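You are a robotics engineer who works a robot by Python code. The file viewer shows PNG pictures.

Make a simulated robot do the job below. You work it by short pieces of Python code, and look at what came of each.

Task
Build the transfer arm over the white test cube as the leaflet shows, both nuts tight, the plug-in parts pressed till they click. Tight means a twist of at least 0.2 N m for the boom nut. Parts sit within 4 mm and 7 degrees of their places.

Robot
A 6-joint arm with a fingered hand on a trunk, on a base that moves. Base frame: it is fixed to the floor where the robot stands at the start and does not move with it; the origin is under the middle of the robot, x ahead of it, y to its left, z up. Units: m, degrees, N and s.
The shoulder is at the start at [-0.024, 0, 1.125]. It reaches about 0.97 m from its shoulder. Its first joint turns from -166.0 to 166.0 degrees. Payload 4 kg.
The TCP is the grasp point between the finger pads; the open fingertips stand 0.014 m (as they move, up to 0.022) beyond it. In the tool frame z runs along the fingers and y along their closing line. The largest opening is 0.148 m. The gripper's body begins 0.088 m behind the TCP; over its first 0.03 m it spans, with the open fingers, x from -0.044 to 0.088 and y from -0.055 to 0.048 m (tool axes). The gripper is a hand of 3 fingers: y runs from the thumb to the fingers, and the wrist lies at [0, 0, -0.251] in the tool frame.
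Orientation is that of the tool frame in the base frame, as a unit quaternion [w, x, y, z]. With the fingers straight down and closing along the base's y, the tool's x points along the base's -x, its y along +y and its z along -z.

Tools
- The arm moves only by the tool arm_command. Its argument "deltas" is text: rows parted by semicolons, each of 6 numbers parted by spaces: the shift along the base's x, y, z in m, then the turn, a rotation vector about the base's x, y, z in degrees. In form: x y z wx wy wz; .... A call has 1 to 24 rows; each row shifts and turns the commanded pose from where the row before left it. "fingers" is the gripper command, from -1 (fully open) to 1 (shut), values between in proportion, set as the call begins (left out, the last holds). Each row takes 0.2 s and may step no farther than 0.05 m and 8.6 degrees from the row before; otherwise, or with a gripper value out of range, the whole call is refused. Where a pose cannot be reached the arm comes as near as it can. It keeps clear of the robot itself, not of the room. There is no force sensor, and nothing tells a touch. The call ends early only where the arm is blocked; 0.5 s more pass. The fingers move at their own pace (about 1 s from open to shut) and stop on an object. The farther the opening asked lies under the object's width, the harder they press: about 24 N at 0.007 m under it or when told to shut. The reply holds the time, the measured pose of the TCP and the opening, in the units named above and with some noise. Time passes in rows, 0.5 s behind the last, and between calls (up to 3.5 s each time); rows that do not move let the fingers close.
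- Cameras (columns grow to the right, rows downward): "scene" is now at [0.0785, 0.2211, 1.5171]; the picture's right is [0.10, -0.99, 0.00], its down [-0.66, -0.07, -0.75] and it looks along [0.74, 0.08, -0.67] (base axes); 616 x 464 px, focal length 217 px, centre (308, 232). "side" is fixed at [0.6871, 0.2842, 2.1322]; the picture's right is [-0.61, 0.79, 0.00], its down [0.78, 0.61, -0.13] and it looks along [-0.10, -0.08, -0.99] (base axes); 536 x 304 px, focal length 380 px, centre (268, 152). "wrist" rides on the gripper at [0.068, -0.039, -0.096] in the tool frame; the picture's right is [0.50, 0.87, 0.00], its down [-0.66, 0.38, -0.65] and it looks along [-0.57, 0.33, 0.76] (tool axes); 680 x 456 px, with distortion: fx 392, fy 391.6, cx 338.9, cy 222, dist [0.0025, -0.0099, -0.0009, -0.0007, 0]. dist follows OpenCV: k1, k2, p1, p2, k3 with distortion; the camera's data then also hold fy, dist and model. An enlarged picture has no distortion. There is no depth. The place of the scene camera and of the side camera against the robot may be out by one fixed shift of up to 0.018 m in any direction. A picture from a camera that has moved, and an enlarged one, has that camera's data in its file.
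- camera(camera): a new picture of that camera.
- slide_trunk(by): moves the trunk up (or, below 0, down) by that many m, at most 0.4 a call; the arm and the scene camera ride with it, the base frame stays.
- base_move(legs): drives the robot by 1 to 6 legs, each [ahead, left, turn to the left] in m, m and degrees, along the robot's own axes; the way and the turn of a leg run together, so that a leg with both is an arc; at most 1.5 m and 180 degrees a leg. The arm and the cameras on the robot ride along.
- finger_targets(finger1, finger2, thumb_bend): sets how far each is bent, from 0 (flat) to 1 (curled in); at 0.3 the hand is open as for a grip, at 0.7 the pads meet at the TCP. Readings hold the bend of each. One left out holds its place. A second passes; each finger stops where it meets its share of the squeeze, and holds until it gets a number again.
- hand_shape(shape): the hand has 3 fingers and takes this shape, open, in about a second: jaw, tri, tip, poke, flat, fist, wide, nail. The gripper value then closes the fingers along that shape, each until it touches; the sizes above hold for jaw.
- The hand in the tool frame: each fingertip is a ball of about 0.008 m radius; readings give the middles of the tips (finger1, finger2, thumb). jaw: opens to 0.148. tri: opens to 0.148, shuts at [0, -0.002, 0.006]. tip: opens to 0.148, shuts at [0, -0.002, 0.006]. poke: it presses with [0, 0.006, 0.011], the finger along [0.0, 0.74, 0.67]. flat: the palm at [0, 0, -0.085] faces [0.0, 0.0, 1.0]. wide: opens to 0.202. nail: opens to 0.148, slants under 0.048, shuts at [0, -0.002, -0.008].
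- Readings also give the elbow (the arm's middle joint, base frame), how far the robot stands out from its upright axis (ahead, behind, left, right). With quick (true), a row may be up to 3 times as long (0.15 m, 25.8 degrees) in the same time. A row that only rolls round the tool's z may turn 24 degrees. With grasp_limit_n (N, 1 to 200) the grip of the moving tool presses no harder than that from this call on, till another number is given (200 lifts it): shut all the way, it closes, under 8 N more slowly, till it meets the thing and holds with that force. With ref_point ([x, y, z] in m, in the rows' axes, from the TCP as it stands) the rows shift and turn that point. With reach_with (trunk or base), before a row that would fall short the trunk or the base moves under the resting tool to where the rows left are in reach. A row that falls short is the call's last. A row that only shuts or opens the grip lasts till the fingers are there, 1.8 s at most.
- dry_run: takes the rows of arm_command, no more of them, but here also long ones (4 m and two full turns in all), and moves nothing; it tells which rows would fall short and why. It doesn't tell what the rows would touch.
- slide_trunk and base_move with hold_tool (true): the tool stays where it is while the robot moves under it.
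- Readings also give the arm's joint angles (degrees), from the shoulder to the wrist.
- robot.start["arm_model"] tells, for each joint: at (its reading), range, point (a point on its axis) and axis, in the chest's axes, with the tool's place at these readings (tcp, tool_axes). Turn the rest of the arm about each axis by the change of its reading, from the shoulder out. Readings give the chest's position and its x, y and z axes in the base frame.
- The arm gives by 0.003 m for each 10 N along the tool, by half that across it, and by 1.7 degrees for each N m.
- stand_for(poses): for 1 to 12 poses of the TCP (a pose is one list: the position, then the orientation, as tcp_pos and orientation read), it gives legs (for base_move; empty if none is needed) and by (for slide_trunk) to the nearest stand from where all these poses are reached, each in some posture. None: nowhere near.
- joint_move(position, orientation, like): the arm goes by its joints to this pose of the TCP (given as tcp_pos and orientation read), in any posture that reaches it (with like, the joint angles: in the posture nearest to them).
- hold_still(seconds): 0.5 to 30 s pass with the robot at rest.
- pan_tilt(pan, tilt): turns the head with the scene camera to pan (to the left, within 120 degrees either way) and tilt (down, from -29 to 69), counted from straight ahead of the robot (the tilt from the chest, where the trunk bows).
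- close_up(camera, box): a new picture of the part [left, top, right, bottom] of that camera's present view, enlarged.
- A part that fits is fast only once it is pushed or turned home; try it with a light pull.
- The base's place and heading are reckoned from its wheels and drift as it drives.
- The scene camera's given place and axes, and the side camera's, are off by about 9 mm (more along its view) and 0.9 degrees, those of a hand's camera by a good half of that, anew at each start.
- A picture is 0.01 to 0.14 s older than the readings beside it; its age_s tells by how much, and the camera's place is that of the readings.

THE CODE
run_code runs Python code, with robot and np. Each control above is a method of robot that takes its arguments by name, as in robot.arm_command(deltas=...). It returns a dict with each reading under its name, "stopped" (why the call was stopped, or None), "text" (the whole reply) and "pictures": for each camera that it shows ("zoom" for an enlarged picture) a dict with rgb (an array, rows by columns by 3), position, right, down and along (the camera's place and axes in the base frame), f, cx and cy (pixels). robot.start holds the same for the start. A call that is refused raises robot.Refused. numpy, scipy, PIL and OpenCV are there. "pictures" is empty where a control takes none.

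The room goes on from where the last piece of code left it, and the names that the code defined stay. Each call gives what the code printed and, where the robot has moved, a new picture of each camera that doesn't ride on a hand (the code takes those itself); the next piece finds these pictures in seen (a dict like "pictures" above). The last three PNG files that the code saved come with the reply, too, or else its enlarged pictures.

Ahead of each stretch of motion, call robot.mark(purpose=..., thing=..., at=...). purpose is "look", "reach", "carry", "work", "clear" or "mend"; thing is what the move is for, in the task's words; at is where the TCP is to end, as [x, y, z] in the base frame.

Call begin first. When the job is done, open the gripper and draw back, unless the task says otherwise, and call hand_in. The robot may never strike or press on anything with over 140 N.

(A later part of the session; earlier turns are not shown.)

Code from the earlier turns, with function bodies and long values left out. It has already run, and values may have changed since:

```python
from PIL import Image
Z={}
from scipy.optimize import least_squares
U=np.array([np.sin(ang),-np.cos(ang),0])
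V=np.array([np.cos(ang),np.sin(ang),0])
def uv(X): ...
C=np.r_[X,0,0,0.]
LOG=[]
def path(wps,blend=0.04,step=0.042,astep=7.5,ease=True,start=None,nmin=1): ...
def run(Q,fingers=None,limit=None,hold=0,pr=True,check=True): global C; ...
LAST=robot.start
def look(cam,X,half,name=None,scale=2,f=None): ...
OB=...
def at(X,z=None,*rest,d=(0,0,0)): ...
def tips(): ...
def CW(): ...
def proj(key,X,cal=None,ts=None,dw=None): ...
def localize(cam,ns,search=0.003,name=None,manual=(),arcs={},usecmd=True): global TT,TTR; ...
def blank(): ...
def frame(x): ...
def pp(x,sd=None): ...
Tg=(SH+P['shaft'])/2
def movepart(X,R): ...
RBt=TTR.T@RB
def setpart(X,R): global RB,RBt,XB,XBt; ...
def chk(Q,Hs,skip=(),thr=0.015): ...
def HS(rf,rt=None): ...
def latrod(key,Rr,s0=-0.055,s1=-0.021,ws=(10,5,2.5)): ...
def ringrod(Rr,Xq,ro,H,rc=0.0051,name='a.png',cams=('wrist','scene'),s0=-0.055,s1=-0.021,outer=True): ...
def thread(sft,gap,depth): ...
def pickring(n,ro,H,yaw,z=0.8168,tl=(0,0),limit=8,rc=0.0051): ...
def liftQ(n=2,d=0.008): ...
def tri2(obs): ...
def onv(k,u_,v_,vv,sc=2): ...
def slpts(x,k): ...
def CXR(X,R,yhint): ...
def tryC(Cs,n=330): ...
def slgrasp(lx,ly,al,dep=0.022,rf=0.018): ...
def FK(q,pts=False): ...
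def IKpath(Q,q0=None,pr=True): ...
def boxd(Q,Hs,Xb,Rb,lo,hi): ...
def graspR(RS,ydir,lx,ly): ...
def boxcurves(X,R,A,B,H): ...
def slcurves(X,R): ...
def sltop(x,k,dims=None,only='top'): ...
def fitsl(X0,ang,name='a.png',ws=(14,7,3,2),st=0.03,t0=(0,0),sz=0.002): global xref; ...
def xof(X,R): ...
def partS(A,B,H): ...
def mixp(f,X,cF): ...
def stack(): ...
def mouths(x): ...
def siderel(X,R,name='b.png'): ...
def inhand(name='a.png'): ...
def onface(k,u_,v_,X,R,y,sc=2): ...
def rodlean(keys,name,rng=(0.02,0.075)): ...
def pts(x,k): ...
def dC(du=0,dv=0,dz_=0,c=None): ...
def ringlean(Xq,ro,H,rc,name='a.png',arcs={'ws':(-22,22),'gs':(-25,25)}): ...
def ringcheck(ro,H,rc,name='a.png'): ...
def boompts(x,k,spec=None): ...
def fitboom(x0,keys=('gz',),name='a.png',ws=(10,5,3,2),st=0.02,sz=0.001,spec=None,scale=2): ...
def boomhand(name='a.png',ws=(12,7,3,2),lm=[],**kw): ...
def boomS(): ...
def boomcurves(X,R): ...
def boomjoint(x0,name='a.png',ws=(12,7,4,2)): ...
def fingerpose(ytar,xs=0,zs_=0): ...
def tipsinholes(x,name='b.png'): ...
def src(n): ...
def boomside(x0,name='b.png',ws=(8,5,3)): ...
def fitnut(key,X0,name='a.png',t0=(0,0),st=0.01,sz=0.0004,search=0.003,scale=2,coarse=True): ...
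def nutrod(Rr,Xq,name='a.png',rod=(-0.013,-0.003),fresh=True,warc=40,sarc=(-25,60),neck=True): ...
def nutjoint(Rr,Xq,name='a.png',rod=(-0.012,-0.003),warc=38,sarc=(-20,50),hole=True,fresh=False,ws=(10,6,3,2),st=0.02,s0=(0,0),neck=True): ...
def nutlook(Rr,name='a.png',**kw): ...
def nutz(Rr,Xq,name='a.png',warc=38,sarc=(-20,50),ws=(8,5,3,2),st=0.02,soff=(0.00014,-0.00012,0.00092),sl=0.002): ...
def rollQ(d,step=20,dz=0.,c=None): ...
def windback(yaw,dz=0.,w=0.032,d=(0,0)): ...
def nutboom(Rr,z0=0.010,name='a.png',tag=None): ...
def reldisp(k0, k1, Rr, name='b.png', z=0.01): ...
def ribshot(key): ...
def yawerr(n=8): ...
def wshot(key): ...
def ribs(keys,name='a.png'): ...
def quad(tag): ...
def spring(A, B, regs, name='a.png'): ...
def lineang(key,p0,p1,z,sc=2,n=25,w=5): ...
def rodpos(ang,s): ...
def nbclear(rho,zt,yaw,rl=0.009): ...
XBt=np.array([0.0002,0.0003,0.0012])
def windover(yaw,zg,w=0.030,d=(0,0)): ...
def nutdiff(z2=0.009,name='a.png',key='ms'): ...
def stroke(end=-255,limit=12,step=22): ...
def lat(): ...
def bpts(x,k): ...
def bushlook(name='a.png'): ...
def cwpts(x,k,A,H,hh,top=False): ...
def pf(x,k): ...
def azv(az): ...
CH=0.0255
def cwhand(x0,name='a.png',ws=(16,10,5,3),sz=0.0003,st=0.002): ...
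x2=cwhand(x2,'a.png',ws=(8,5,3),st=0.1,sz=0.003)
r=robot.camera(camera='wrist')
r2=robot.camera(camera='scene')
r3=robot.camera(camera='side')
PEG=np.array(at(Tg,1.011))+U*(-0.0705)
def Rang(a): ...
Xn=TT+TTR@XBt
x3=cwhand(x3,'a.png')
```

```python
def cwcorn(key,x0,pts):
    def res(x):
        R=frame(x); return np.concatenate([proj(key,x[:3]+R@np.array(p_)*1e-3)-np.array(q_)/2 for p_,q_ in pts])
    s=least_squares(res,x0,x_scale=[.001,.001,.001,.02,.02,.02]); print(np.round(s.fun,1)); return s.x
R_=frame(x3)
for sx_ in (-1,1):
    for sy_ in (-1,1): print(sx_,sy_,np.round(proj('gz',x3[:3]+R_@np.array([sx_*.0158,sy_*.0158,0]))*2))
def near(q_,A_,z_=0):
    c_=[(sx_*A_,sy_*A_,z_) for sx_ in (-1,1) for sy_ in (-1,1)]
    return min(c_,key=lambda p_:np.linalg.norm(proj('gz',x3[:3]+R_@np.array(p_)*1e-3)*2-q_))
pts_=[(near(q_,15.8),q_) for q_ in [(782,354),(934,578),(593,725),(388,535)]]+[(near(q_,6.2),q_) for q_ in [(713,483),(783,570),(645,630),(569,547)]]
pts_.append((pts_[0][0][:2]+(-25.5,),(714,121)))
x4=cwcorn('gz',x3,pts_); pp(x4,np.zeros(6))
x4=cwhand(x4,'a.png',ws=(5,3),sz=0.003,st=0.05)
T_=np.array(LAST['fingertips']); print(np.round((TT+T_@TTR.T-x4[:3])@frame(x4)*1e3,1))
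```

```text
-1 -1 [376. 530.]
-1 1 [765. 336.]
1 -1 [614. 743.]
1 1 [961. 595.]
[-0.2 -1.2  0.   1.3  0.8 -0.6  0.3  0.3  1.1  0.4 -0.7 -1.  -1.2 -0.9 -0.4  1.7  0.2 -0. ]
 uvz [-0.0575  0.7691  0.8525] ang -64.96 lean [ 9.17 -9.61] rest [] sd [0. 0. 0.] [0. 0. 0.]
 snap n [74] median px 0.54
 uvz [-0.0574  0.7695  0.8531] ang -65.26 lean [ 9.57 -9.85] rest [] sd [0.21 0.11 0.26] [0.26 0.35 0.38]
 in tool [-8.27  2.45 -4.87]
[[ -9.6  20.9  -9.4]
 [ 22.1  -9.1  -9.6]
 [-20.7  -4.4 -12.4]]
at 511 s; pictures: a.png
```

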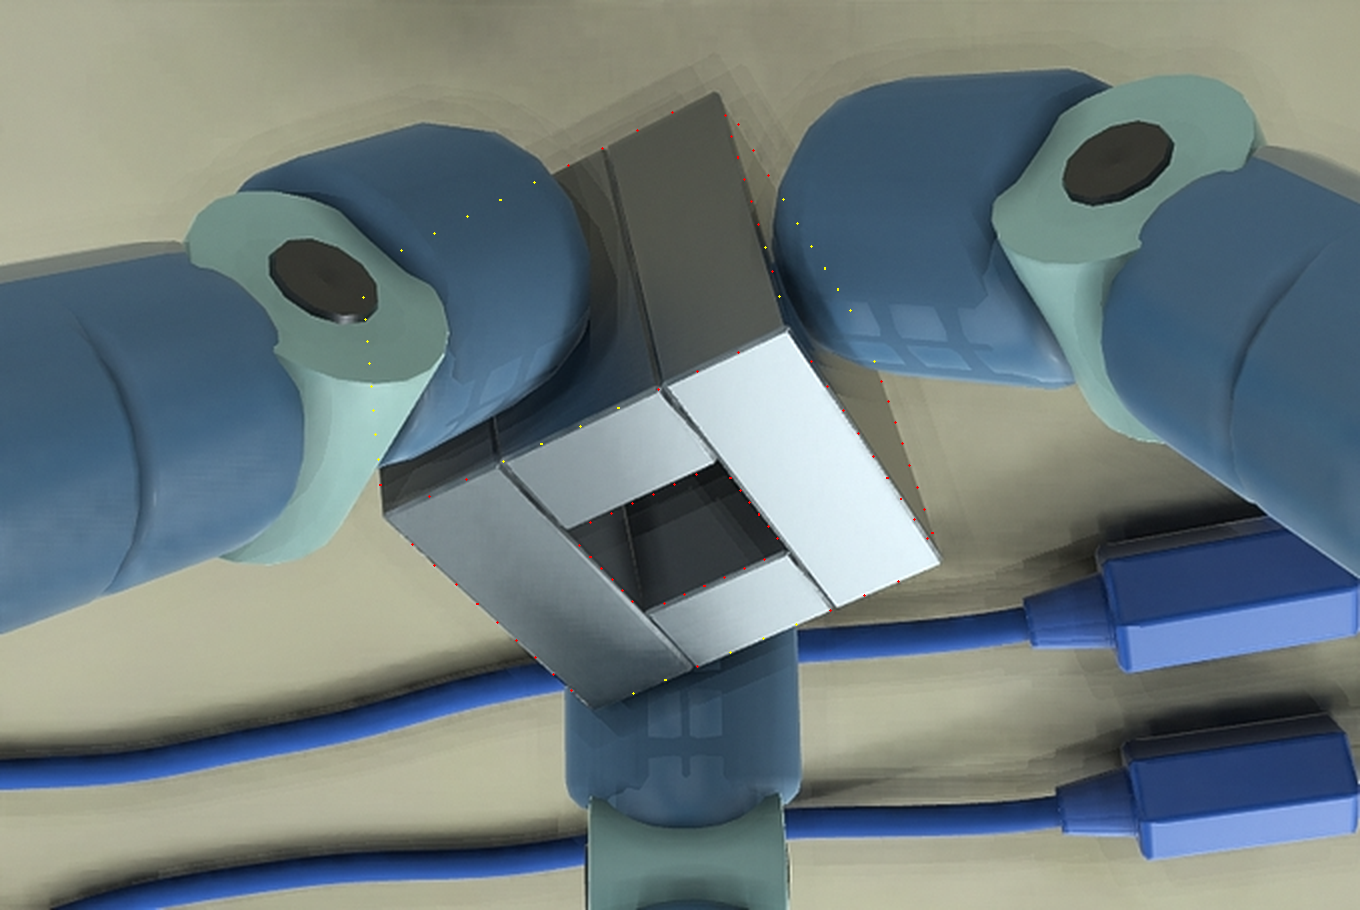

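```python
last=None
for L_ in LOG:
    key=(tuple(L_[6]) if isinstance(L_[6],(list,tuple)) else L_[6],L_[9])
    if key!=last and L_[0]>120:
        print('%.0f'%L_[0],L_[9],np.round(L_[1][2:],3),'w',L_[5],L_[6],np.round(np.array(L_[7])*1e3,1).tolist())
    last=key
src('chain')
blank()
```

```text
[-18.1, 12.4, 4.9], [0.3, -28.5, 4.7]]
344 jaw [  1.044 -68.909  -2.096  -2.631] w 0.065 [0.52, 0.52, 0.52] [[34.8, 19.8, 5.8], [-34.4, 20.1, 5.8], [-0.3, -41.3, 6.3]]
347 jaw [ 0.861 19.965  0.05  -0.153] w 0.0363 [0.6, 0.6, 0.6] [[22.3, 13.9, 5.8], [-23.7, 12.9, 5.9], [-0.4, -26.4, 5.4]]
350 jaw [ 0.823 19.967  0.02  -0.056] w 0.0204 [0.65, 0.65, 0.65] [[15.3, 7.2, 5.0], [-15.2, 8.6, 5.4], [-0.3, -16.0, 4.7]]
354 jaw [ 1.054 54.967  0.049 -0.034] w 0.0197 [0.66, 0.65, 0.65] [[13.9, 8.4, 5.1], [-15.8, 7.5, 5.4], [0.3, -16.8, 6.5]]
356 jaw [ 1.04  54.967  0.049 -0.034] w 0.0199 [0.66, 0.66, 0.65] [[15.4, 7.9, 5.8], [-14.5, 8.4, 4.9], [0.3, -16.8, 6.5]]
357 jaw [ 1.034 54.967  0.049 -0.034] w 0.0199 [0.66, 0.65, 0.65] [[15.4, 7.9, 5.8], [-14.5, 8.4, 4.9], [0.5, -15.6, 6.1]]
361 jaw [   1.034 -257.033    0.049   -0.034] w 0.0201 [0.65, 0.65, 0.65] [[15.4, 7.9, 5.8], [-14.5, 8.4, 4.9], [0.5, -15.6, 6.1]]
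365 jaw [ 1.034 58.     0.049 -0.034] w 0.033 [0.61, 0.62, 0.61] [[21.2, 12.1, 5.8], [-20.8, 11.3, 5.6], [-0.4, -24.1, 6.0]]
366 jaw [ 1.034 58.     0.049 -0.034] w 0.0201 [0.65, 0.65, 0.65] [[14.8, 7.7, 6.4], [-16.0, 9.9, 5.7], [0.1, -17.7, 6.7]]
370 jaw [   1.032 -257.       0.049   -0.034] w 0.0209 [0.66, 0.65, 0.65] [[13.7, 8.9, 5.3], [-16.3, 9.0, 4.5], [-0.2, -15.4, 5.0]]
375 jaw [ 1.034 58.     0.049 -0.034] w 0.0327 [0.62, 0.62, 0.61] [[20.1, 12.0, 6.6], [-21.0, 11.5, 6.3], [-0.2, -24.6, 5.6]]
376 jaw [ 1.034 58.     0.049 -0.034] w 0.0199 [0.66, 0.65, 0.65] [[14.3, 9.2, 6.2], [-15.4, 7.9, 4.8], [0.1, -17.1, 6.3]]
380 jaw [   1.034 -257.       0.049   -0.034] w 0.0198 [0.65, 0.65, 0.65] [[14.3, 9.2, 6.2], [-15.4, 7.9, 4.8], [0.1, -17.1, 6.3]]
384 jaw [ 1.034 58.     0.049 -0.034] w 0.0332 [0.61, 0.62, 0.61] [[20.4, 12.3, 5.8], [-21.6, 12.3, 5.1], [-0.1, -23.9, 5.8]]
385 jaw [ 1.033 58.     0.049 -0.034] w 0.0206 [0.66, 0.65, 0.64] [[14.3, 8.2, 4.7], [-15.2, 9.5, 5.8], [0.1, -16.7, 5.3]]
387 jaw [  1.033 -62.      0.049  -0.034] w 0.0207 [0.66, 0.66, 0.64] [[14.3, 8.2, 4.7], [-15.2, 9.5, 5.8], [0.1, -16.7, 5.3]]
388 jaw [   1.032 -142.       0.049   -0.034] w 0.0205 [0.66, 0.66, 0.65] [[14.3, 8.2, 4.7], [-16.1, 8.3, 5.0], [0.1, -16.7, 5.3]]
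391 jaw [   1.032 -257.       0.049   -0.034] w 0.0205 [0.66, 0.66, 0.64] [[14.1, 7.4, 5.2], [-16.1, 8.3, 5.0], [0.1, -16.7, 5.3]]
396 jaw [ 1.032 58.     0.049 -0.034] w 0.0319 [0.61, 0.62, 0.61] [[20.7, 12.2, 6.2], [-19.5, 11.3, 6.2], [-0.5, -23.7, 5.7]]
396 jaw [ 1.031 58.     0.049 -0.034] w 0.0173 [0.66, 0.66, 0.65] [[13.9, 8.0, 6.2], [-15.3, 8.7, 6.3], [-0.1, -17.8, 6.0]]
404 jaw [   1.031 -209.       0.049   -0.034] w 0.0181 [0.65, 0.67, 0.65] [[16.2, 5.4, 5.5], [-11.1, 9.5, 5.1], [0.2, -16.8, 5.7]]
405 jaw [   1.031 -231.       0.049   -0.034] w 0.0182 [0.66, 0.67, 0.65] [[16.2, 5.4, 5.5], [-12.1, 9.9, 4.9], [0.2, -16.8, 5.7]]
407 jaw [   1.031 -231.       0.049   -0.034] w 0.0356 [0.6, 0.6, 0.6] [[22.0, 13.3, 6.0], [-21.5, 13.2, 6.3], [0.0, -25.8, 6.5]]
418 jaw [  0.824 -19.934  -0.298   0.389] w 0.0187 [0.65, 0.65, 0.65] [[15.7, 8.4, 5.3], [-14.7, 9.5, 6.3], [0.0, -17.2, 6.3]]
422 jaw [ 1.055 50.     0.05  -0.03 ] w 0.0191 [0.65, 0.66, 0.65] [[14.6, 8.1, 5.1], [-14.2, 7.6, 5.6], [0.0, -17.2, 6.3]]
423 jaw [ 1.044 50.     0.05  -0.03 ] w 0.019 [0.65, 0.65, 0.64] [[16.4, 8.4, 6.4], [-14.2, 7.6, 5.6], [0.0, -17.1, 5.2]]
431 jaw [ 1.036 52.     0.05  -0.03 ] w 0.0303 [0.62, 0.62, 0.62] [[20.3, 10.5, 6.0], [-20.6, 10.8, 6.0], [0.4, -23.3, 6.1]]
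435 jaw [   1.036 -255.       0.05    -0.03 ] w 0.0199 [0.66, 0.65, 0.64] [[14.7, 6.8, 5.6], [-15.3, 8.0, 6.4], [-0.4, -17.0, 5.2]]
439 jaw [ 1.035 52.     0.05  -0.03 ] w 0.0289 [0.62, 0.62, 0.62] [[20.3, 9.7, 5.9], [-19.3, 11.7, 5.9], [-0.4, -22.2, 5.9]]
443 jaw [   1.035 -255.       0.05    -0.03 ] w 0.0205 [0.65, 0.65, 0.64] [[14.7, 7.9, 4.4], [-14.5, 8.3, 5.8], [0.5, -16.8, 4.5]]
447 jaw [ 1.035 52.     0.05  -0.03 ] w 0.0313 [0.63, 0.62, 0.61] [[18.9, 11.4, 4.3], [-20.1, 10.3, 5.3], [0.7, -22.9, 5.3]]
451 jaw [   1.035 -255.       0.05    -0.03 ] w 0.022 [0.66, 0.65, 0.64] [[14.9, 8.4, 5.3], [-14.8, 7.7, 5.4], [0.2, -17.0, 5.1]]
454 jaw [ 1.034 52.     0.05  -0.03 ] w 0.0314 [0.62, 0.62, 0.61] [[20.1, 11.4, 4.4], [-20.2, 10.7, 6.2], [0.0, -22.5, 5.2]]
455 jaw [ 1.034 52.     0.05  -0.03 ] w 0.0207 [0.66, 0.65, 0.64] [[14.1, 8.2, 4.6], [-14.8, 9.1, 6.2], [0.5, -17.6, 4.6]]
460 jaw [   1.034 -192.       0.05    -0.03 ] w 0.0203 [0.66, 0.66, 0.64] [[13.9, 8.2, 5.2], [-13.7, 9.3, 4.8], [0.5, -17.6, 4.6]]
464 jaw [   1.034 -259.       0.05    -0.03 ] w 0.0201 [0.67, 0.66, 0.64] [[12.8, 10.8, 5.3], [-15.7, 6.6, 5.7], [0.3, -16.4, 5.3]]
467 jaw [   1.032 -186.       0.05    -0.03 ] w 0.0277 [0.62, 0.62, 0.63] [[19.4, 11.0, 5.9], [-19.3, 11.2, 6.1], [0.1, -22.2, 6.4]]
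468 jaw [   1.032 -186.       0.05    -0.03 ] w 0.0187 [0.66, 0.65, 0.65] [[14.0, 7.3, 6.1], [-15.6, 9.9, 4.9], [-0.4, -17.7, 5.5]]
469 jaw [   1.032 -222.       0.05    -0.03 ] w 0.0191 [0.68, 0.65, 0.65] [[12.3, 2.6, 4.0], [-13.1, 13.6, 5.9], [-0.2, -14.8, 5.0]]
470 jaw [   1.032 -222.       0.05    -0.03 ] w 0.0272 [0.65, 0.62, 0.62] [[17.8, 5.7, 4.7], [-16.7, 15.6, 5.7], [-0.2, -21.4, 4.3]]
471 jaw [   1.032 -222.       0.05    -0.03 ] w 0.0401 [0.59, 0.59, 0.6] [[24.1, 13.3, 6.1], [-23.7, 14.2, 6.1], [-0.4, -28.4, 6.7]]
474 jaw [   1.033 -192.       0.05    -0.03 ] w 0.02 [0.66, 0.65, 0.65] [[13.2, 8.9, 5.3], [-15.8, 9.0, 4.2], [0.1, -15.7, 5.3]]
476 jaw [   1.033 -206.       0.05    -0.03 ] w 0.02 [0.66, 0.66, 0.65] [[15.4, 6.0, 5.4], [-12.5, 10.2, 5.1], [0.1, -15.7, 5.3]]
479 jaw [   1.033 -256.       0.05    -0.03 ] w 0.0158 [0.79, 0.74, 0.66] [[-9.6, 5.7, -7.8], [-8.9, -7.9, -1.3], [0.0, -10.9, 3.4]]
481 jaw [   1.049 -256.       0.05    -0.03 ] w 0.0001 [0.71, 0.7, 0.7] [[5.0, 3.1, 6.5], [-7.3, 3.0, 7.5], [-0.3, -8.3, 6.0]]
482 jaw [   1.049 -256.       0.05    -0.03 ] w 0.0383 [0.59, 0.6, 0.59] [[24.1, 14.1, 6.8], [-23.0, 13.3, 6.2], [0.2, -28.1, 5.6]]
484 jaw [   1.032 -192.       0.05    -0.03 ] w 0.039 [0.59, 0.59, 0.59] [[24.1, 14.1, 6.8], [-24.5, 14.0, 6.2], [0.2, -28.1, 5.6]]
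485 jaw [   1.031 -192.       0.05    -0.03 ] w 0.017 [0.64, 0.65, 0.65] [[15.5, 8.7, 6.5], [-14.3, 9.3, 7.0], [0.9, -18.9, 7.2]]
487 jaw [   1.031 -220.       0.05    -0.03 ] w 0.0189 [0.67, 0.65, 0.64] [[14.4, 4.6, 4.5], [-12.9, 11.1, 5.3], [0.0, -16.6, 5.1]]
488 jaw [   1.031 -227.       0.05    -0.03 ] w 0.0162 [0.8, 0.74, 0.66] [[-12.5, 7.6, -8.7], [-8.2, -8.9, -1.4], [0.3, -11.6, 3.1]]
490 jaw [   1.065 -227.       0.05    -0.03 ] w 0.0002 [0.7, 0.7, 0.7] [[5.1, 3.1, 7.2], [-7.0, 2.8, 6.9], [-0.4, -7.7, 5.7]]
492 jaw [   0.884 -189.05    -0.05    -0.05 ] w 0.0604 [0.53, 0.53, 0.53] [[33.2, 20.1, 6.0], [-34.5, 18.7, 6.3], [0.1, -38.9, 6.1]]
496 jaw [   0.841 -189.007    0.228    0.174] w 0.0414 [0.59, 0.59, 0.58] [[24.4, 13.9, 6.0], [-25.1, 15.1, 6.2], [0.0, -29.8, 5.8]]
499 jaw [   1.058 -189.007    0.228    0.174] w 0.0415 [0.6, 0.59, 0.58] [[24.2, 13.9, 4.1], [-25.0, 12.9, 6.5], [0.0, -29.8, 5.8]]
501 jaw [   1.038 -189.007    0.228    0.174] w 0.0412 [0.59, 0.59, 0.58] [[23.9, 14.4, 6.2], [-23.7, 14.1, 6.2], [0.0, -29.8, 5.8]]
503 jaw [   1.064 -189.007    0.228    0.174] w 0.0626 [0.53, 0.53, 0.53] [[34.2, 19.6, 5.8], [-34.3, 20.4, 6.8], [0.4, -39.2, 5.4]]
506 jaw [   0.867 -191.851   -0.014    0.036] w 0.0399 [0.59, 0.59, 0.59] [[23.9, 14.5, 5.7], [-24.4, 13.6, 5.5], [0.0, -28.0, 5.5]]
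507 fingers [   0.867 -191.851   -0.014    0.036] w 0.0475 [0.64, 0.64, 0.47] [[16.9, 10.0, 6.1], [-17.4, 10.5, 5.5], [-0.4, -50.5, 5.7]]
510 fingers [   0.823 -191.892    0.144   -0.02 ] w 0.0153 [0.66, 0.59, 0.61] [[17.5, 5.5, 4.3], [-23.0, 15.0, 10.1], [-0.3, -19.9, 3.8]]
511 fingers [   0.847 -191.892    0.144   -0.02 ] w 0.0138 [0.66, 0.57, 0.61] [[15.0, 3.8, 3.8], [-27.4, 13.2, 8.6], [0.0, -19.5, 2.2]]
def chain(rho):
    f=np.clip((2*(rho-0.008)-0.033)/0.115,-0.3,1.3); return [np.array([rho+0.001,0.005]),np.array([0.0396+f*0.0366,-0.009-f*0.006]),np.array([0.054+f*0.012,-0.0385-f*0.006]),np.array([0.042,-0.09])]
at 511 s; pictures: n.png
```

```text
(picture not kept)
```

```python
last=None
for L_ in LOG:
    key=(tuple(L_[6]),L_[9])
    if key!=last and 100<L_[0]<340 and (L_[9]!='jaw' or L_[0]>250):
        print('%.0f'%L_[0],L_[9],np.round(L_[1][2:],2),'w',L_[5],L_[6],np.round(np.array(L_[7])*1e3).astype(int).tolist())
    last=key
blank()
```

```text
102 fingers [ 0.84 29.68 -0.27  0.13] w 0.0482 [0.6, 0.6, 0.51] [[20, 16, 7], [-20, 16, 8], [0, -44, 7]]
107 fingers [ 0.9  20.34 -0.18  0.12] w 0.0474 [0.61, 0.61, 0.51] [[19, 15, 6], [-20, 15, 7], [0, -44, 6]]
115 nail [  0.88 -37.36  -0.18   0.06] w 0.1424 [0.3, 0.3, 0.32] [[70, 42, 6], [-70, 41, 6], [0, -80, 7]]
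116 nail [  0.84 -37.36  -0.18   0.06] w 0.0658 [0.58, 0.58, 0.5] [[29, 17, 0], [-30, 17, 1], [0, -39, 4]]
118 nail [  0.84 -37.36  -0.18   0.06] w 0.0631 [0.54, 0.54, 0.47] [[34, 20, 0], [-34, 20, 1], [-1, -40, 1]]
120 nail [  0.8  -37.24   0.11   0.15] w 0.0583 [0.56, 0.56, 0.47] [[33, 17, -1], [-32, 17, -2], [0, -34, -3]]
121 nail [  0.82 -37.24   0.11   0.15] w 0.0571 [0.57, 0.57, 0.49] [[31, 15, -2], [-31, 16, -2], [0, -32, -3]]
122 nail [  0.81 -37.24   0.11   0.15] w 0.057 [0.57, 0.57, 0.5] [[31, 15, -2], [-31, 15, -2], [0, -32, -4]]
124 nail [  0.82 -37.24   0.11   0.15] w 0.0642 [0.53, 0.53, 0.47] [[35, 20, 2], [-35, 20, 3], [0, -42, 2]]
126 nail [  0.8  -35.98   1.52  -0.98] w 0.058 [0.57, 0.57, 0.48] [[33, 18, -2], [-32, 17, -2], [0, -36, -1]]
129 nail [  0.82 -35.98  -0.13   0.21] w 0.0578 [0.57, 0.57, 0.5] [[31, 16, -2], [-32, 15, -2], [1, -33, -1]]
132 nail [  0.82 -35.98  -0.13   0.21] w 0.0628 [0.54, 0.54, 0.47] [[34, 20, 1], [-35, 20, 1], [0, -39, 2]]
135 nail [  0.81 -35.93   0.56  -0.12] w 0.056 [0.57, 0.57, 0.5] [[32, 16, -3], [-32, 16, -3], [0, -31, -2]]
136 nail [  0.8  -35.93   0.56  -0.12] w 0.0553 [0.58, 0.57, 0.5] [[32, 16, -3], [-32, 16, -3], [0, -30, -4]]
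138 nail [  0.81 -35.93   0.56  -0.12] w 0.0625 [0.54, 0.54, 0.47] [[35, 19, 1], [-33, 19, 1], [0, -38, -1]]
140 nail [  0.8  -35.93   0.56  -0.12] w 0.0562 [0.58, 0.58, 0.48] [[32, 16, -4], [-31, 16, -4], [-1, -35, -1]]
141 nail [  0.8  -35.93   0.56  -0.12] w 0.0561 [0.57, 0.57, 0.49] [[32, 16, -4], [-31, 16, -4], [-1, -35, -1]]
143 nail [  0.81 -35.93   0.56  -0.12] w 0.0563 [0.57, 0.57, 0.51] [[32, 17, -3], [-31, 17, -3], [0, -31, -2]]
156 fingers [ 0.98 14.67 -0.06  0.08] w 0.0658 [0.62, 0.61, 0.4] [[19, 10, 8], [-21, 12, 8], [1, -68, 6]]
158 fingers [ 0.94 14.51 -0.1  -0.08] w 0.0605 [0.67, 0.67, 0.4] [[12, 7, 6], [-12, 6, 6], [1, -68, 6]]
159 fingers [ 0.94 14.51 -0.1  -0.08] w 0.0138 [0.73, 0.72, 0.54] [[5, -4, 2], [-6, -3, 2], [-1, -31, 3]]
160 fingers [ 0.94 14.51 -0.1  -0.08] w 0.0477 [0.61, 0.61, 0.49] [[21, 14, 6], [-22, 13, 6], [0, -46, 7]]
162 fingers [ 0.94 14.51 -0.1  -0.08] w 0.0784 [0.61, 0.61, 0.35] [[21, 14, 6], [-21, 13, 6], [0, -78, 6]]
162 fingers [ 0.94 19.18 -0.24 -0.24] w 0.0805 [0.61, 0.61, 0.34] [[21, 14, 6], [-21, 13, 6], [0, -80, 6]]
164 fingers [ 0.94 19.18 -0.24 -0.24] w 0.0724 [0.67, 0.67, 0.34] [[11, 8, 7], [-11, 6, 7], [0, -80, 6]]
164 fingers [ 0.94 19.18 -0.24 -0.24] w 0.07 [0.69, 0.7, 0.34] [[8, 4, 6], [-7, 4, 6], [0, -80, 6]]
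166 fingers [ 0.94 19.18 -0.24 -0.24] w 0.0521 [0.71, 0.71, 0.44] [[5, 5, 4], [-5, 4, 4], [0, -63, 5]]
167 fingers [ 0.96 19.18 -0.24 -0.24] w 0.052 [0.71, 0.72, 0.44] [[5, 3, 4], [-4, 4, 3], [0, -65, 7]]
168 fingers [ 0.96 19.18 -0.24 -0.24] w 0.0501 [0.71, 0.71, 0.43] [[7, 4, 4], [-6, 4, 4], [0, -61, 6]]
170 fingers [ 1.03 18.38  0.85 -0.02] w 0.0445 [0.71, 0.74, 0.45] [[5, 2, 4], [-4, -3, 1], [0, -56, 6]]
190 fingers [ 0.85 12.89 -0.97  3.74] w 0.0608 [0.63, 0.63, 0.45] [[18, 11, 6], [-18, 11, 5], [0, -63, 7]]
191 fingers [ 0.82 12.69 -0.92  3.4 ] w 0.0651 [0.63, 0.63, 0.41] [[18, 11, 6], [-18, 11, 5], [1, -66, 6]]
192 fingers [ 0.82 12.69 -0.92  3.4 ] w 0.0434 [0.65, 0.66, 0.49] [[14, 9, 6], [-13, 9, 6], [0, -47, 6]]
194 fingers [ 0.82 12.69 -0.92  3.4 ] w 0.0663 [0.61, 0.61, 0.42] [[21, 13, 6], [-21, 13, 5], [0, -65, 6]]
196 fingers [ 0.82  9.27 -1.19  5.03] w 0.055 [0.6, 0.6, 0.47] [[22, 15, 6], [-21, 15, 6], [0, -52, 6]]
197 fingers [ 0.84  9.24  0.79 -6.8 ] w 0.0454 [0.63, 0.62, 0.48] [[21, 8, 5], [-21, 10, 5], [0, -49, 6]]
198 fingers [ 0.84  9.24  0.79 -6.8 ] w 0.0643 [0.65, 0.65, 0.4] [[16, 9, 6], [-16, 9, 6], [0, -70, 5]]
199 fingers [ 0.82 10.96 -1.68  7.78] w 0.0646 [0.65, 0.65, 0.39] [[16, 9, 6], [-16, 9, 6], [0, -70, 5]]
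200 fingers [ 0.82 10.96 -1.68  7.78] w 0.0523 [0.64, 0.64, 0.47] [[16, 12, 6], [-16, 12, 7], [-1, -54, 7]]
203 fingers [ 0.83 10.96 -0.45  1.91] w 0.0557 [0.65, 0.65, 0.47] [[14, 6, 9], [-15, 8, 6], [0, -63, 8]]
205 fingers [ 0.86  8.91 -3.83 40.62] w 0.0787 [0.67, 0.65, 0.31] [[12, 4, 8], [-15, 8, 6], [0, -89, 3]]
207 fingers [ 0.86  8.91 -3.83 40.62] w 0.0843 [0.67, 0.65, 0.3] [[12, 4, 8], [-15, 8, 6], [0, -95, 0]]
208 fingers [ 0.86  8.91 -3.83 40.62] w 0.0888 [0.67, 0.67, 0.31] [[13, 8, 6], [-12, 6, 6], [0, -96, -2]]
210 fingers [ 0.83  9.65 -4.19 40.59] w 0.088 [0.67, 0.67, 0.27] [[13, 8, 6], [-12, 6, 6], [0, -95, 0]]
211 fingers [ 0.83  9.65 -4.19 40.59] w 0.0677 [0.65, 0.65, 0.39] [[12, 13, 8], [-13, 13, 6], [0, -69, 6]]
212 fingers [ 0.85 10.02 -2.96 36.83] w 0.0683 [0.68, 0.66, 0.42] [[9, 8, 5], [-14, 7, 6], [1, -75, 2]]
217 fingers [   0.92 -153.62  -31.22   53.51] w 0.0682 [0.68, 0.67, 0.42] [[9, 8, 5], [-13, 6, 6], [0, -75, 2]]
222 fingers [   0.89 -154.24  -31.11   52.82] w 0.0912 [0.7, 0.67, 0.32] [[7, 7, 4], [-13, 7, 6], [0, -98, -3]]
223 fingers [   0.89 -154.24  -31.11   52.82] w 0.0932 [0.66, 0.67, 0.22] [[12, 8, 6], [-13, 7, 6], [0, -100, -2]]
224 fingers [   0.92 -154.24  -31.11   52.82] w 0.0838 [0.67, 0.67, 0.3] [[12, 7, 6], [-13, 7, 6], [0, -91, 2]]
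251 fingers [   0.95 -192.91    0.1    -0.21] w 0.0263 [0.63, 0.63, 0.6] [[17, 10, 6], [-18, 10, 6], [-1, -27, 6]]
260 fingers [  0.89  77.53 -44.08  13.55] w 0.0464 [0.63, 0.63, 0.48] [[17, 10, 6], [-18, 11, 7], [0, -47, 6]]
262 fingers [  0.85  77.13 -44.27  13.59] w 0.0293 [0.62, 0.61, 0.63] [[18, 17, 6], [-18, 15, 6], [0, -24, 8]]
266 fingers [  1.08 110.04 -45.14 -12.62] w 0.0286 [0.62, 0.62, 0.63] [[17, 16, 5], [-20, 16, 4], [0, -24, 8]]
271 fingers [  0.95 110.7  -44.05 -14.87] w 0.0314 [0.6, 0.63, 0.63] [[18, 21, 4], [-18, 11, 6], [1, -21, 6]]
272 fingers [  0.95 110.7  -44.05 -14.87] w 0.0554 [0.6, 0.63, 0.49] [[20, 19, 6], [-18, 11, 6], [0, -48, 6]]
274 fingers [  0.95 110.7  -44.05 -14.87] w 0.0456 [0.63, 0.63, 0.49] [[18, 10, 6], [-18, 11, 6], [0, -48, 6]]
278 fingers [  1.06 108.16 -44.06 -14.87] w 0.0299 [0.62, 0.62, 0.6] [[18, 13, 6], [-20, 13, 8], [0, -27, 7]]
285 jaw [  0.95 110.37 -44.58 -14.78] w 0.067 [0.52, 0.52, 0.52] [[36, 21, 6], [-36, 21, 6], [0, -42, 6]]
291 jaw [ 0.84  5.96 -2.44 -5.61] w 0.0314 [0.62, 0.62, 0.61] [[20, 12, 6], [-19, 11, 6], [1, -23, 7]]
293 jaw [ 0.82  5.57 -2.9  -5.45] w 0.0176 [0.66, 0.66, 0.65] [[14, 7, 5], [-14, 8, 5], [0, -15, 5]]
297 jaw [ 1.05 21.57 -1.28 -6.03] w 0.0171 [0.67, 0.66, 0.65] [[14, 7, 5], [-13, 7, 6], [0, -15, 5]]
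299 jaw [ 1.02 21.57 -1.28 -6.03] w 0.0167 [0.66, 0.66, 0.65] [[13, 7, 7], [-13, 7, 6], [0, -15, 5]]
301 jaw [ 0.99 21.57 -1.28 -6.03] w 0.0314 [0.62, 0.62, 0.61] [[19, 11, 6], [-20, 11, 6], [0, -23, 5]]
307 jaw [ 0.82 19.89 -0.27  0.18] w 0.0169 [0.66, 0.67, 0.65] [[14, 7, 5], [-13, 7, 5], [0, -15, 4]]
311 jaw [ 1.05 52.89 -0.32  0.01] w 0.017 [0.67, 0.66, 0.65] [[14, 7, 5], [-13, 7, 5], [0, -15, 4]]
316 fingers [ 0.99 52.89 -0.32  0.01] w 0.0308 [0.63, 0.63, 0.57] [[18, 10, 6], [-18, 10, 5], [0, -31, 6]]
319 fingers [ 0.84 20.76  0.05 -0.15] w 0.045 [0.63, 0.63, 0.49] [[18, 10, 6], [-18, 10, 5], [0, -47, 6]]
322 fingers [ 0.82 20.26  0.15 -0.05] w 0.0293 [0.62, 0.62, 0.61] [[18, 14, 6], [-18, 14, 5], [0, -26, 7]]
332 fingers [  1.01 -69.58   0.28  -0.58] w 0.0156 [0.64, 0.64, 0.63] [[22, 4, 5], [-20, 5, 4], [0, -18, 4]]
334 fingers [  1.01 -69.58   0.28  -0.58] w 0.0471 [0.63, 0.62, 0.49] [[16, 12, 7], [-18, 12, 6], [0, -46, 6]]
336 fingers [  1.02 -69.58   0.28  -0.58] w 0.0455 [0.63, 0.63, 0.49] [[18, 10, 6], [-18, 9, 7], [0, -46, 6]]
338 fingers [  1.02 -69.56   0.28  -0.58] w 0.0302 [0.62, 0.62, 0.59] [[20, 12, 7], [-18, 13, 7], [0, -29, 6]]
at 511 s; pictures: n.png
```

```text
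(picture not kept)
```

```python
localize('wrist',[])
x4=cwhand(x4,'a.png',ws=(4,3),sz=0.003,st=0.05)
setpart(x4[:3],frame(x4))
for a_ in (0,90):
    c=movepart(PEG+[0,0,CH],Rang(a_)); print(a_,np.round(c,3))
    for rf,rt in ((0.02,0.02),(0.03,0.022),(0.036,0.028)):
        chk(np.array([c,c+[0,0,0.03,0,0,0]]),HS(rf,rt),skip=('cw',),thr=0.02)
    IKpath(path([c+[0,0,0.05,0,0,0],c]))
```

```text
resid [ 0. -0.  0.  0.  0.  0.]
 true tcp uvz [-0.055   0.7778  0.8482] yaw 168.38 tilt [-0.14  0.08] true-cmd [ 1.45 -2.96  1.4 ]
 snap n [74] median px 0.45
 uvz [-0.0575  0.7696  0.8531] ang -65.41 lean [ 9.25 -9.47] rest [] sd [0.22 0.1  0.27] [0.23 0.33 0.49]
 in tool [-8.17  2.32 -4.95]
0 [   0.271    0.33     1.029 -126.006   -9.779   -8.369]
1 rows; near {'boom': 1.3, 'peg': 0.7, 'nutL': 6.1}
1 rows; near {'boom': 1.1, 'peg': 5.1, 'nutL': 2.9}
1 rows; near {'boom': 2.9, 'peg': 10.7, 'nutL': 0.5}
 min [ -5. -24.  37. -17.  47.  69.] max [ 15.  61. 139.   3.  73. 106.   0.] end [ -5. -23. 139. -17.  52.  72.]
90 [  0.26    0.327   1.029 -36.006   8.369  -9.779]
1 rows; near {'boom': 1.9, 'peg': -0.3}
1 rows; near {'boom': 2.1, 'peg': 7.2}
1 rows; near {'boom': 4.2, 'peg': 12.9}
 min [ 15. -31.  37.   3.  44. -59.] max [ 17.  61. 144.  14.  73. 106.   0.] end [ 16. -29. 144.  14.  46. -59.]
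at 511 s; pictures: a.png
```

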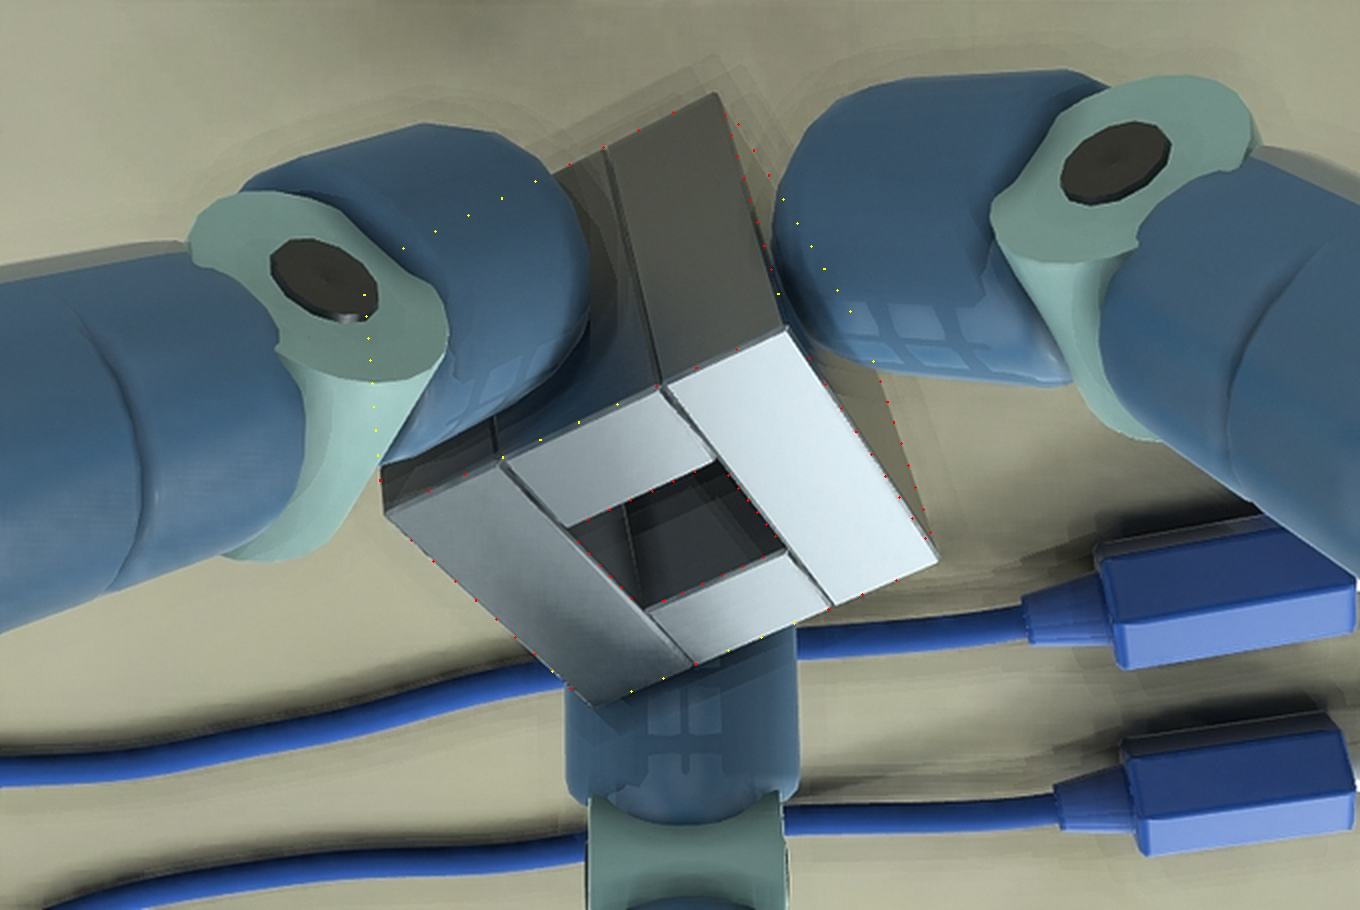

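```python
cF=movepart(PEG+[0,0,CH+0.0125+0.028],Rang(90))
c1=C+(cF-C)*np.array([.15,.15,.55,.25,.4,.4]); c2=C+(cF-C)*np.array([.7,.7,1.12,.78,1,1])
Q=path([c1,c2,cF],blend=0.08,step=0.04,astep=7.8)
chk(Q,HS(0.03,0.022),skip=('cw',),thr=0.03); IKpath(Q)
robot.mark(purpose='carry',thing='counterweight',at=[float(v) for v in PEG+[0,0,0.018]])
run(Q); tips()
localize('wrist',[])
def xof(X,R):
    n_=R[:,2]; x=np.r_[X,np.arctan2(R[:,0]@V,R[:,0]@U),(n_@U)/n_[2],(n_@V)/n_[2]]
    s=least_squares(lambda y:(frame(np.r_[X,y])-R).ravel(),x[3:]); return np.r_[X,s.x]
x5=xof(TT+TTR@XBt,TTR@RBt); pp(x5,np.zeros(6))
x5=cwhand(x5,'a.png',ws=(10,5,3),sz=0.002,st=0.05)
Z['gw']=look('wrist',PEG+[0,0,0.03],0.05,'b.png')
Z['gs']=look('scene',PEG+[0,0,0.03],0.05,'c.png')
```

```text
22 rows; near {}
 min [ 15. -33.  37.   3.  54. -57.] max [ 18.  61. 139.  13.  73. 106.   0.] end [ 17. -33. 139.  13.  54. -57.]
t=516.0 tcp [0.2613 0.3228 1.0692] err mm [ 1.16 -3.91 -0.6 ] yaw -36.03 (-36.01) tilt [ 8.63 -9.9 ] w 0.0137 stop None
tips r [15.5 30.5 19.5] z [3.8 9.1 2.2] centre [-7.67  1.92] R-8 14.75 bend [0.66, 0.57, 0.61]
 resid [ 0. -0. -0.  0.  0.  0.]
 true tcp uvz [-0.2083  0.3574  1.0698] yaw -35.74 tilt [ 8.68 -9.85] true-cmd [ 1.72 -3.26 -0.04]
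 uvz [-0.2024  0.3627  1.0755] ang 89.99 lean [0.07 0.07] rest [] sd [0. 0. 0.] [0. 0. 0.]
 snap n [70] median px 0.31
 uvz [-0.2023  0.3628  1.0754] ang 88.48 lean [-1.12 -0.08] rest [] sd [0.32 0.06 0.27] [0.32 0.3  0.4 ]
 in tool [-8.33  2.39 -4.83]
at 516 s; pictures: scene, side, a.png, b.png, c.png
```

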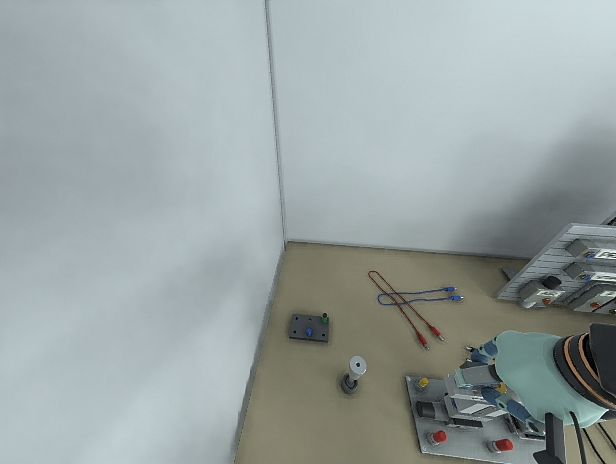

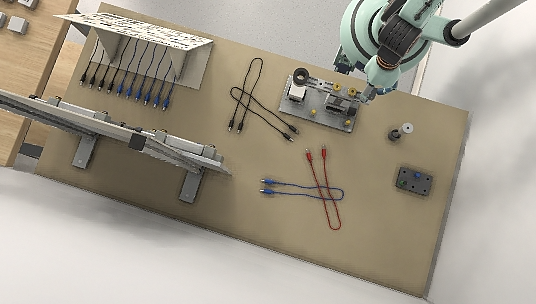

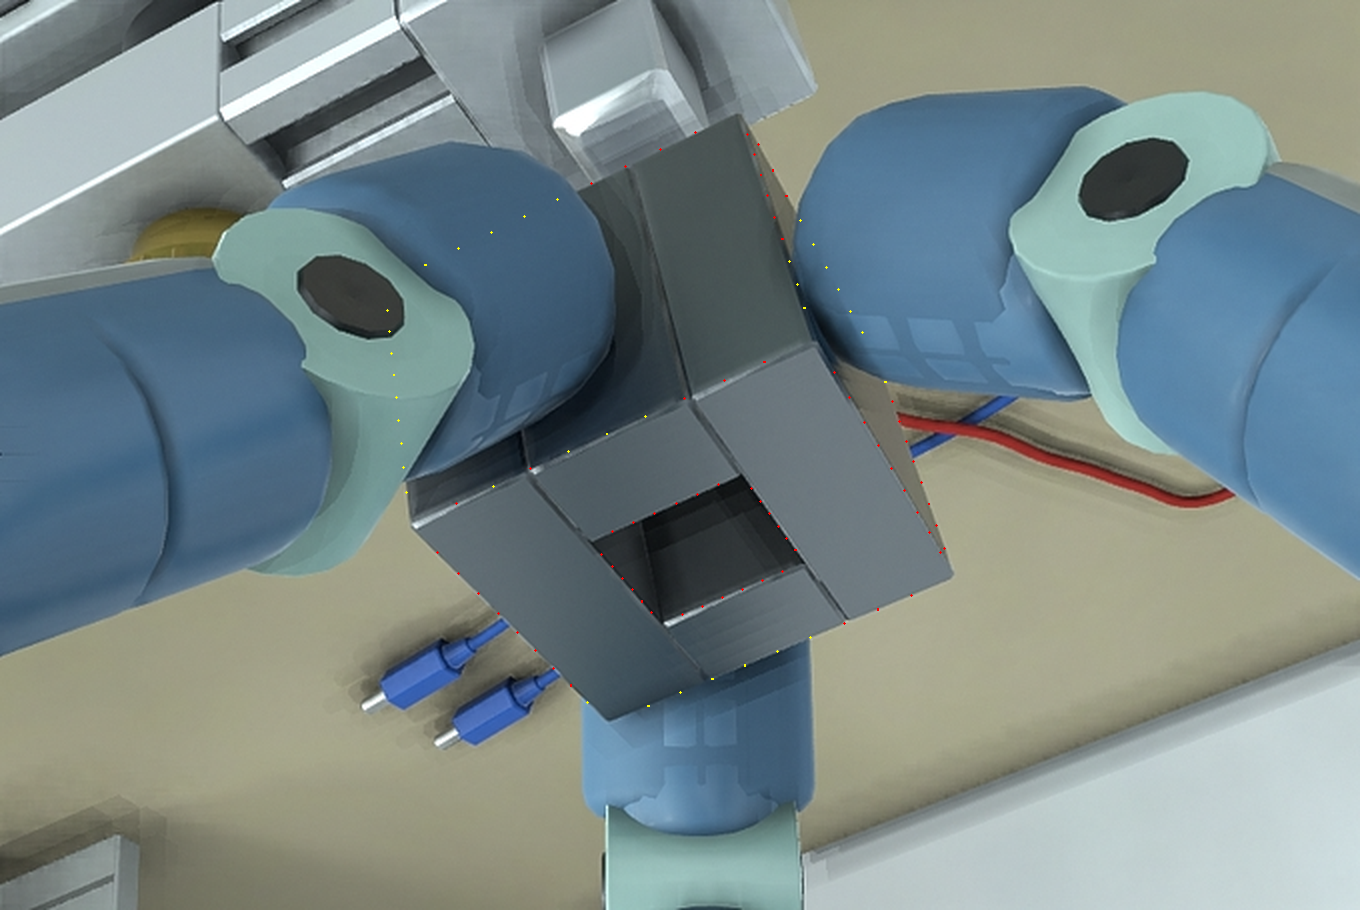

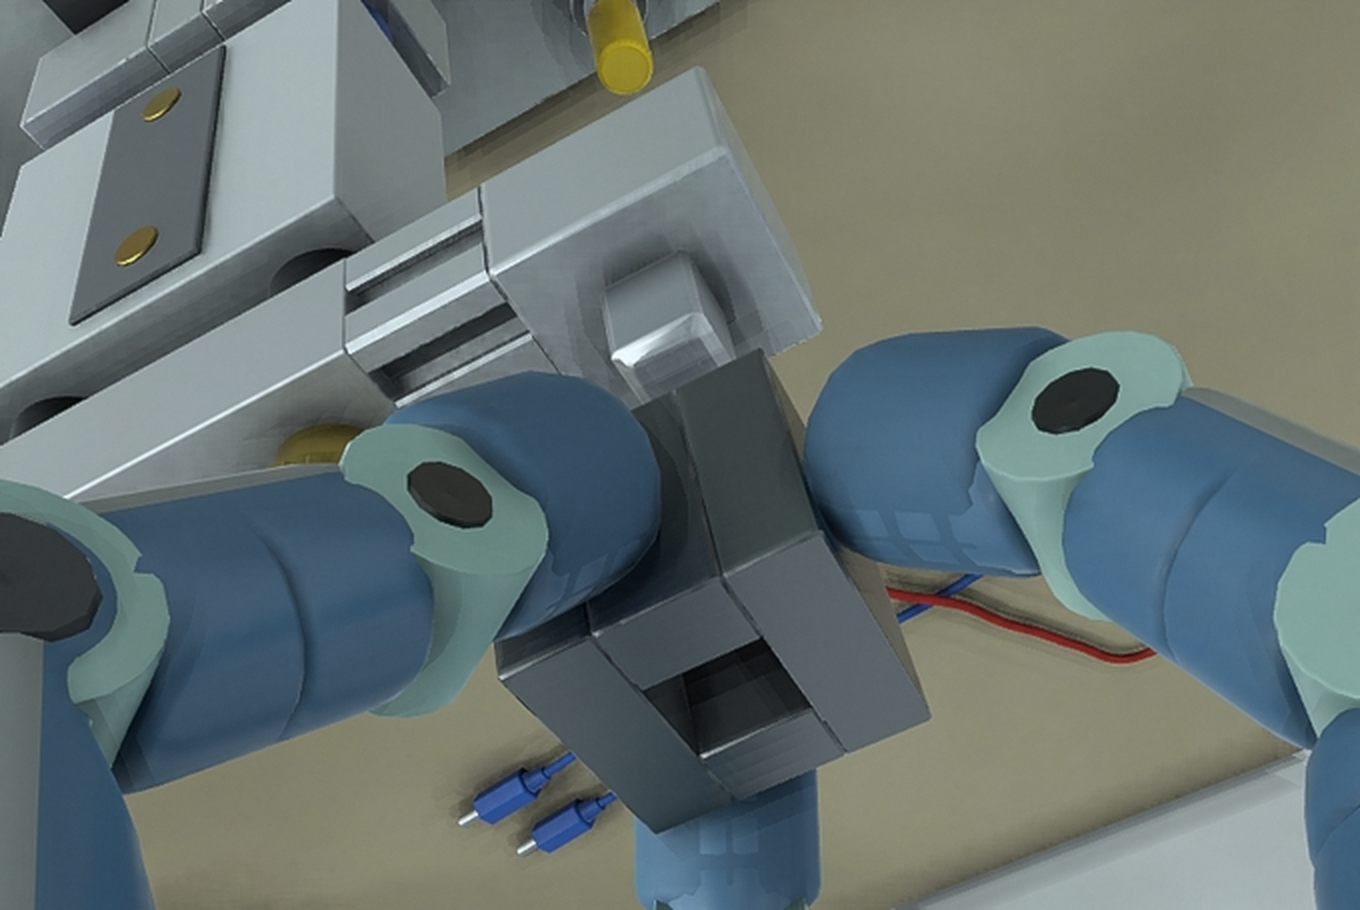

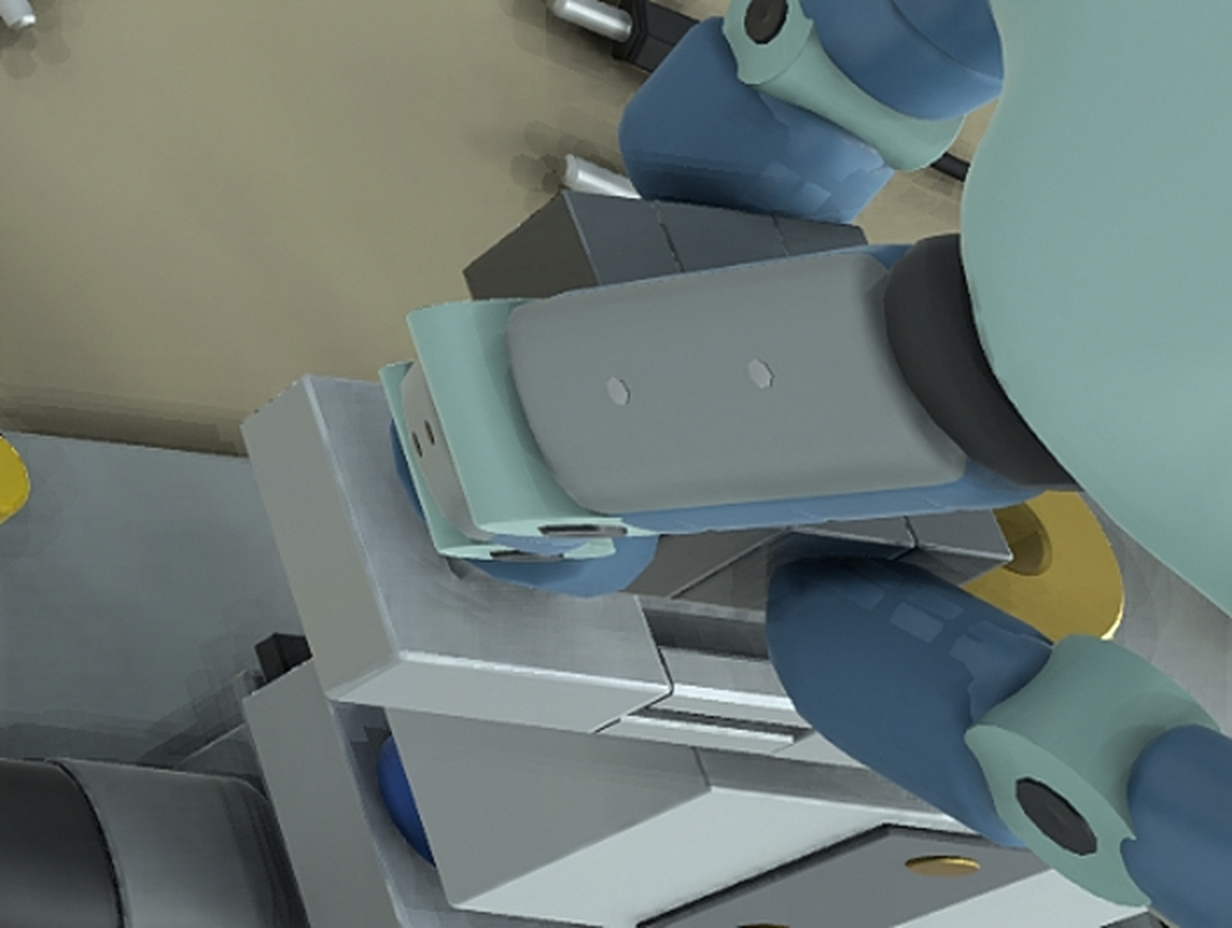

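```python
Z['gp']=look('wrist',PEG+[0,0,0.006],0.018,'a.png')
cw_w=[((-15.8,15.8,0),(818,343),'gz'),((15.8,15.8,0),(953,575),'gz'),((15.8,-15.8,0),(610,721),'gz'),((-15.8,-15.8,0),(413,526),'gz'),((-15.8,15.8,-25.5),(741,114),'gz'),
      ((15.8,15.8,0),(566,191),'gs'),((15.8,-15.8,0),(864,226),'gs'),((15.8,15.8,-25.5),(463,271),'gs'),((-15.8,-15.8,0),(1012,560),'gs')]
def endpts(y):
    Lh,Wh,Th=y
    return [((-Lh,-Wh,0),(722,148),'gw'),((-Lh,Wh,0),(822,323),'gw'),((Lh,-Wh,0),(489,272),'gw'),((-Lh,-Wh,-Th),(699,66),'gw'),((Lh,-Wh,-Th),(481,186),'gw'),
            ((-Lh,Wh,0),(307,375),'gs'),((-Lh,-Wh,0),(398,655),'gs'),((Lh,-Wh,0),(670,694),'gs'),((-Lh,Wh,-Th),(240,427),'gs'),((-Lh,-Wh,-Th),(328,699),'gs'),((Lh,-Wh,-Th),(598,733),'gs')]
def res(y):
    xb_=y[:6]; xe=np.r_[y[6:10],0,0]; off=y[13:16]; r=[]
    for x_,L in ((xb_,cw_w),(xe,endpts(y[10:13]))):
        R=frame(x_)
        for p_,q_,k in L: r+=list(proj(k,x_[:3]+R@np.array(p_)*1e-3+(off if k=='gs' else 0))-np.array(q_)/2)
    return np.r_[r,off/0.002,(y[8]-1.011)/0.001,(y[11]-14.8)/0.2]
s=least_squares(res,np.r_[x5,PEG,0,15,14.8,13,0,0,0],x_scale=np.r_[[.001]*3,[.02]*3,[.001]*3,.02,1,1,1,[.001]*3],loss='soft_l1')
y=s.x; print(np.round(s.fun,1)); pp(y[:6],np.zeros(6)); print('end',uv(y[6:9]),np.degrees(y[9]),y[10:13],uv(y[13:])*1e3)
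Bb=y[:3]-frame(y[:6])[:,2]*CH; print('bottom - end',uv(Bb-y[6:9])*1e3)
yj=y.copy()
```

```text
[-0.7 -0.2  0.4  0.7 -0.2 -0.3  0.9 -0.1 -0.1  0.  -0.5 -0.4 -0.6  1.1  0.7 -0.2  0.9 -0.1  1.1 -0.8 -0.8  2.8  0.  -0.  -0.2 -0.2 -0.4  0.  -1.   1.4 -0.
  1.4  1.  -0.6  0.9 -1.   0.  -0.3 -2.7 -0.2 -0.4 -0.4  0.   0.4 -0.6]
 uvz [-0.2021  0.3638  1.0747] ang 88.35 lean [-1.09  0.38] rest [] sd [0. 0. 0.] [0. 0. 0.]
end [-0.2042  0.3643  1.0114] -0.5698386094124411 [15.6787 14.6798 18.9364] [ 0.4486 -1.0995  0.0111]
bottom - end [ 2.654  -0.6422 37.7804]
at 516 s; pictures: a.png
```

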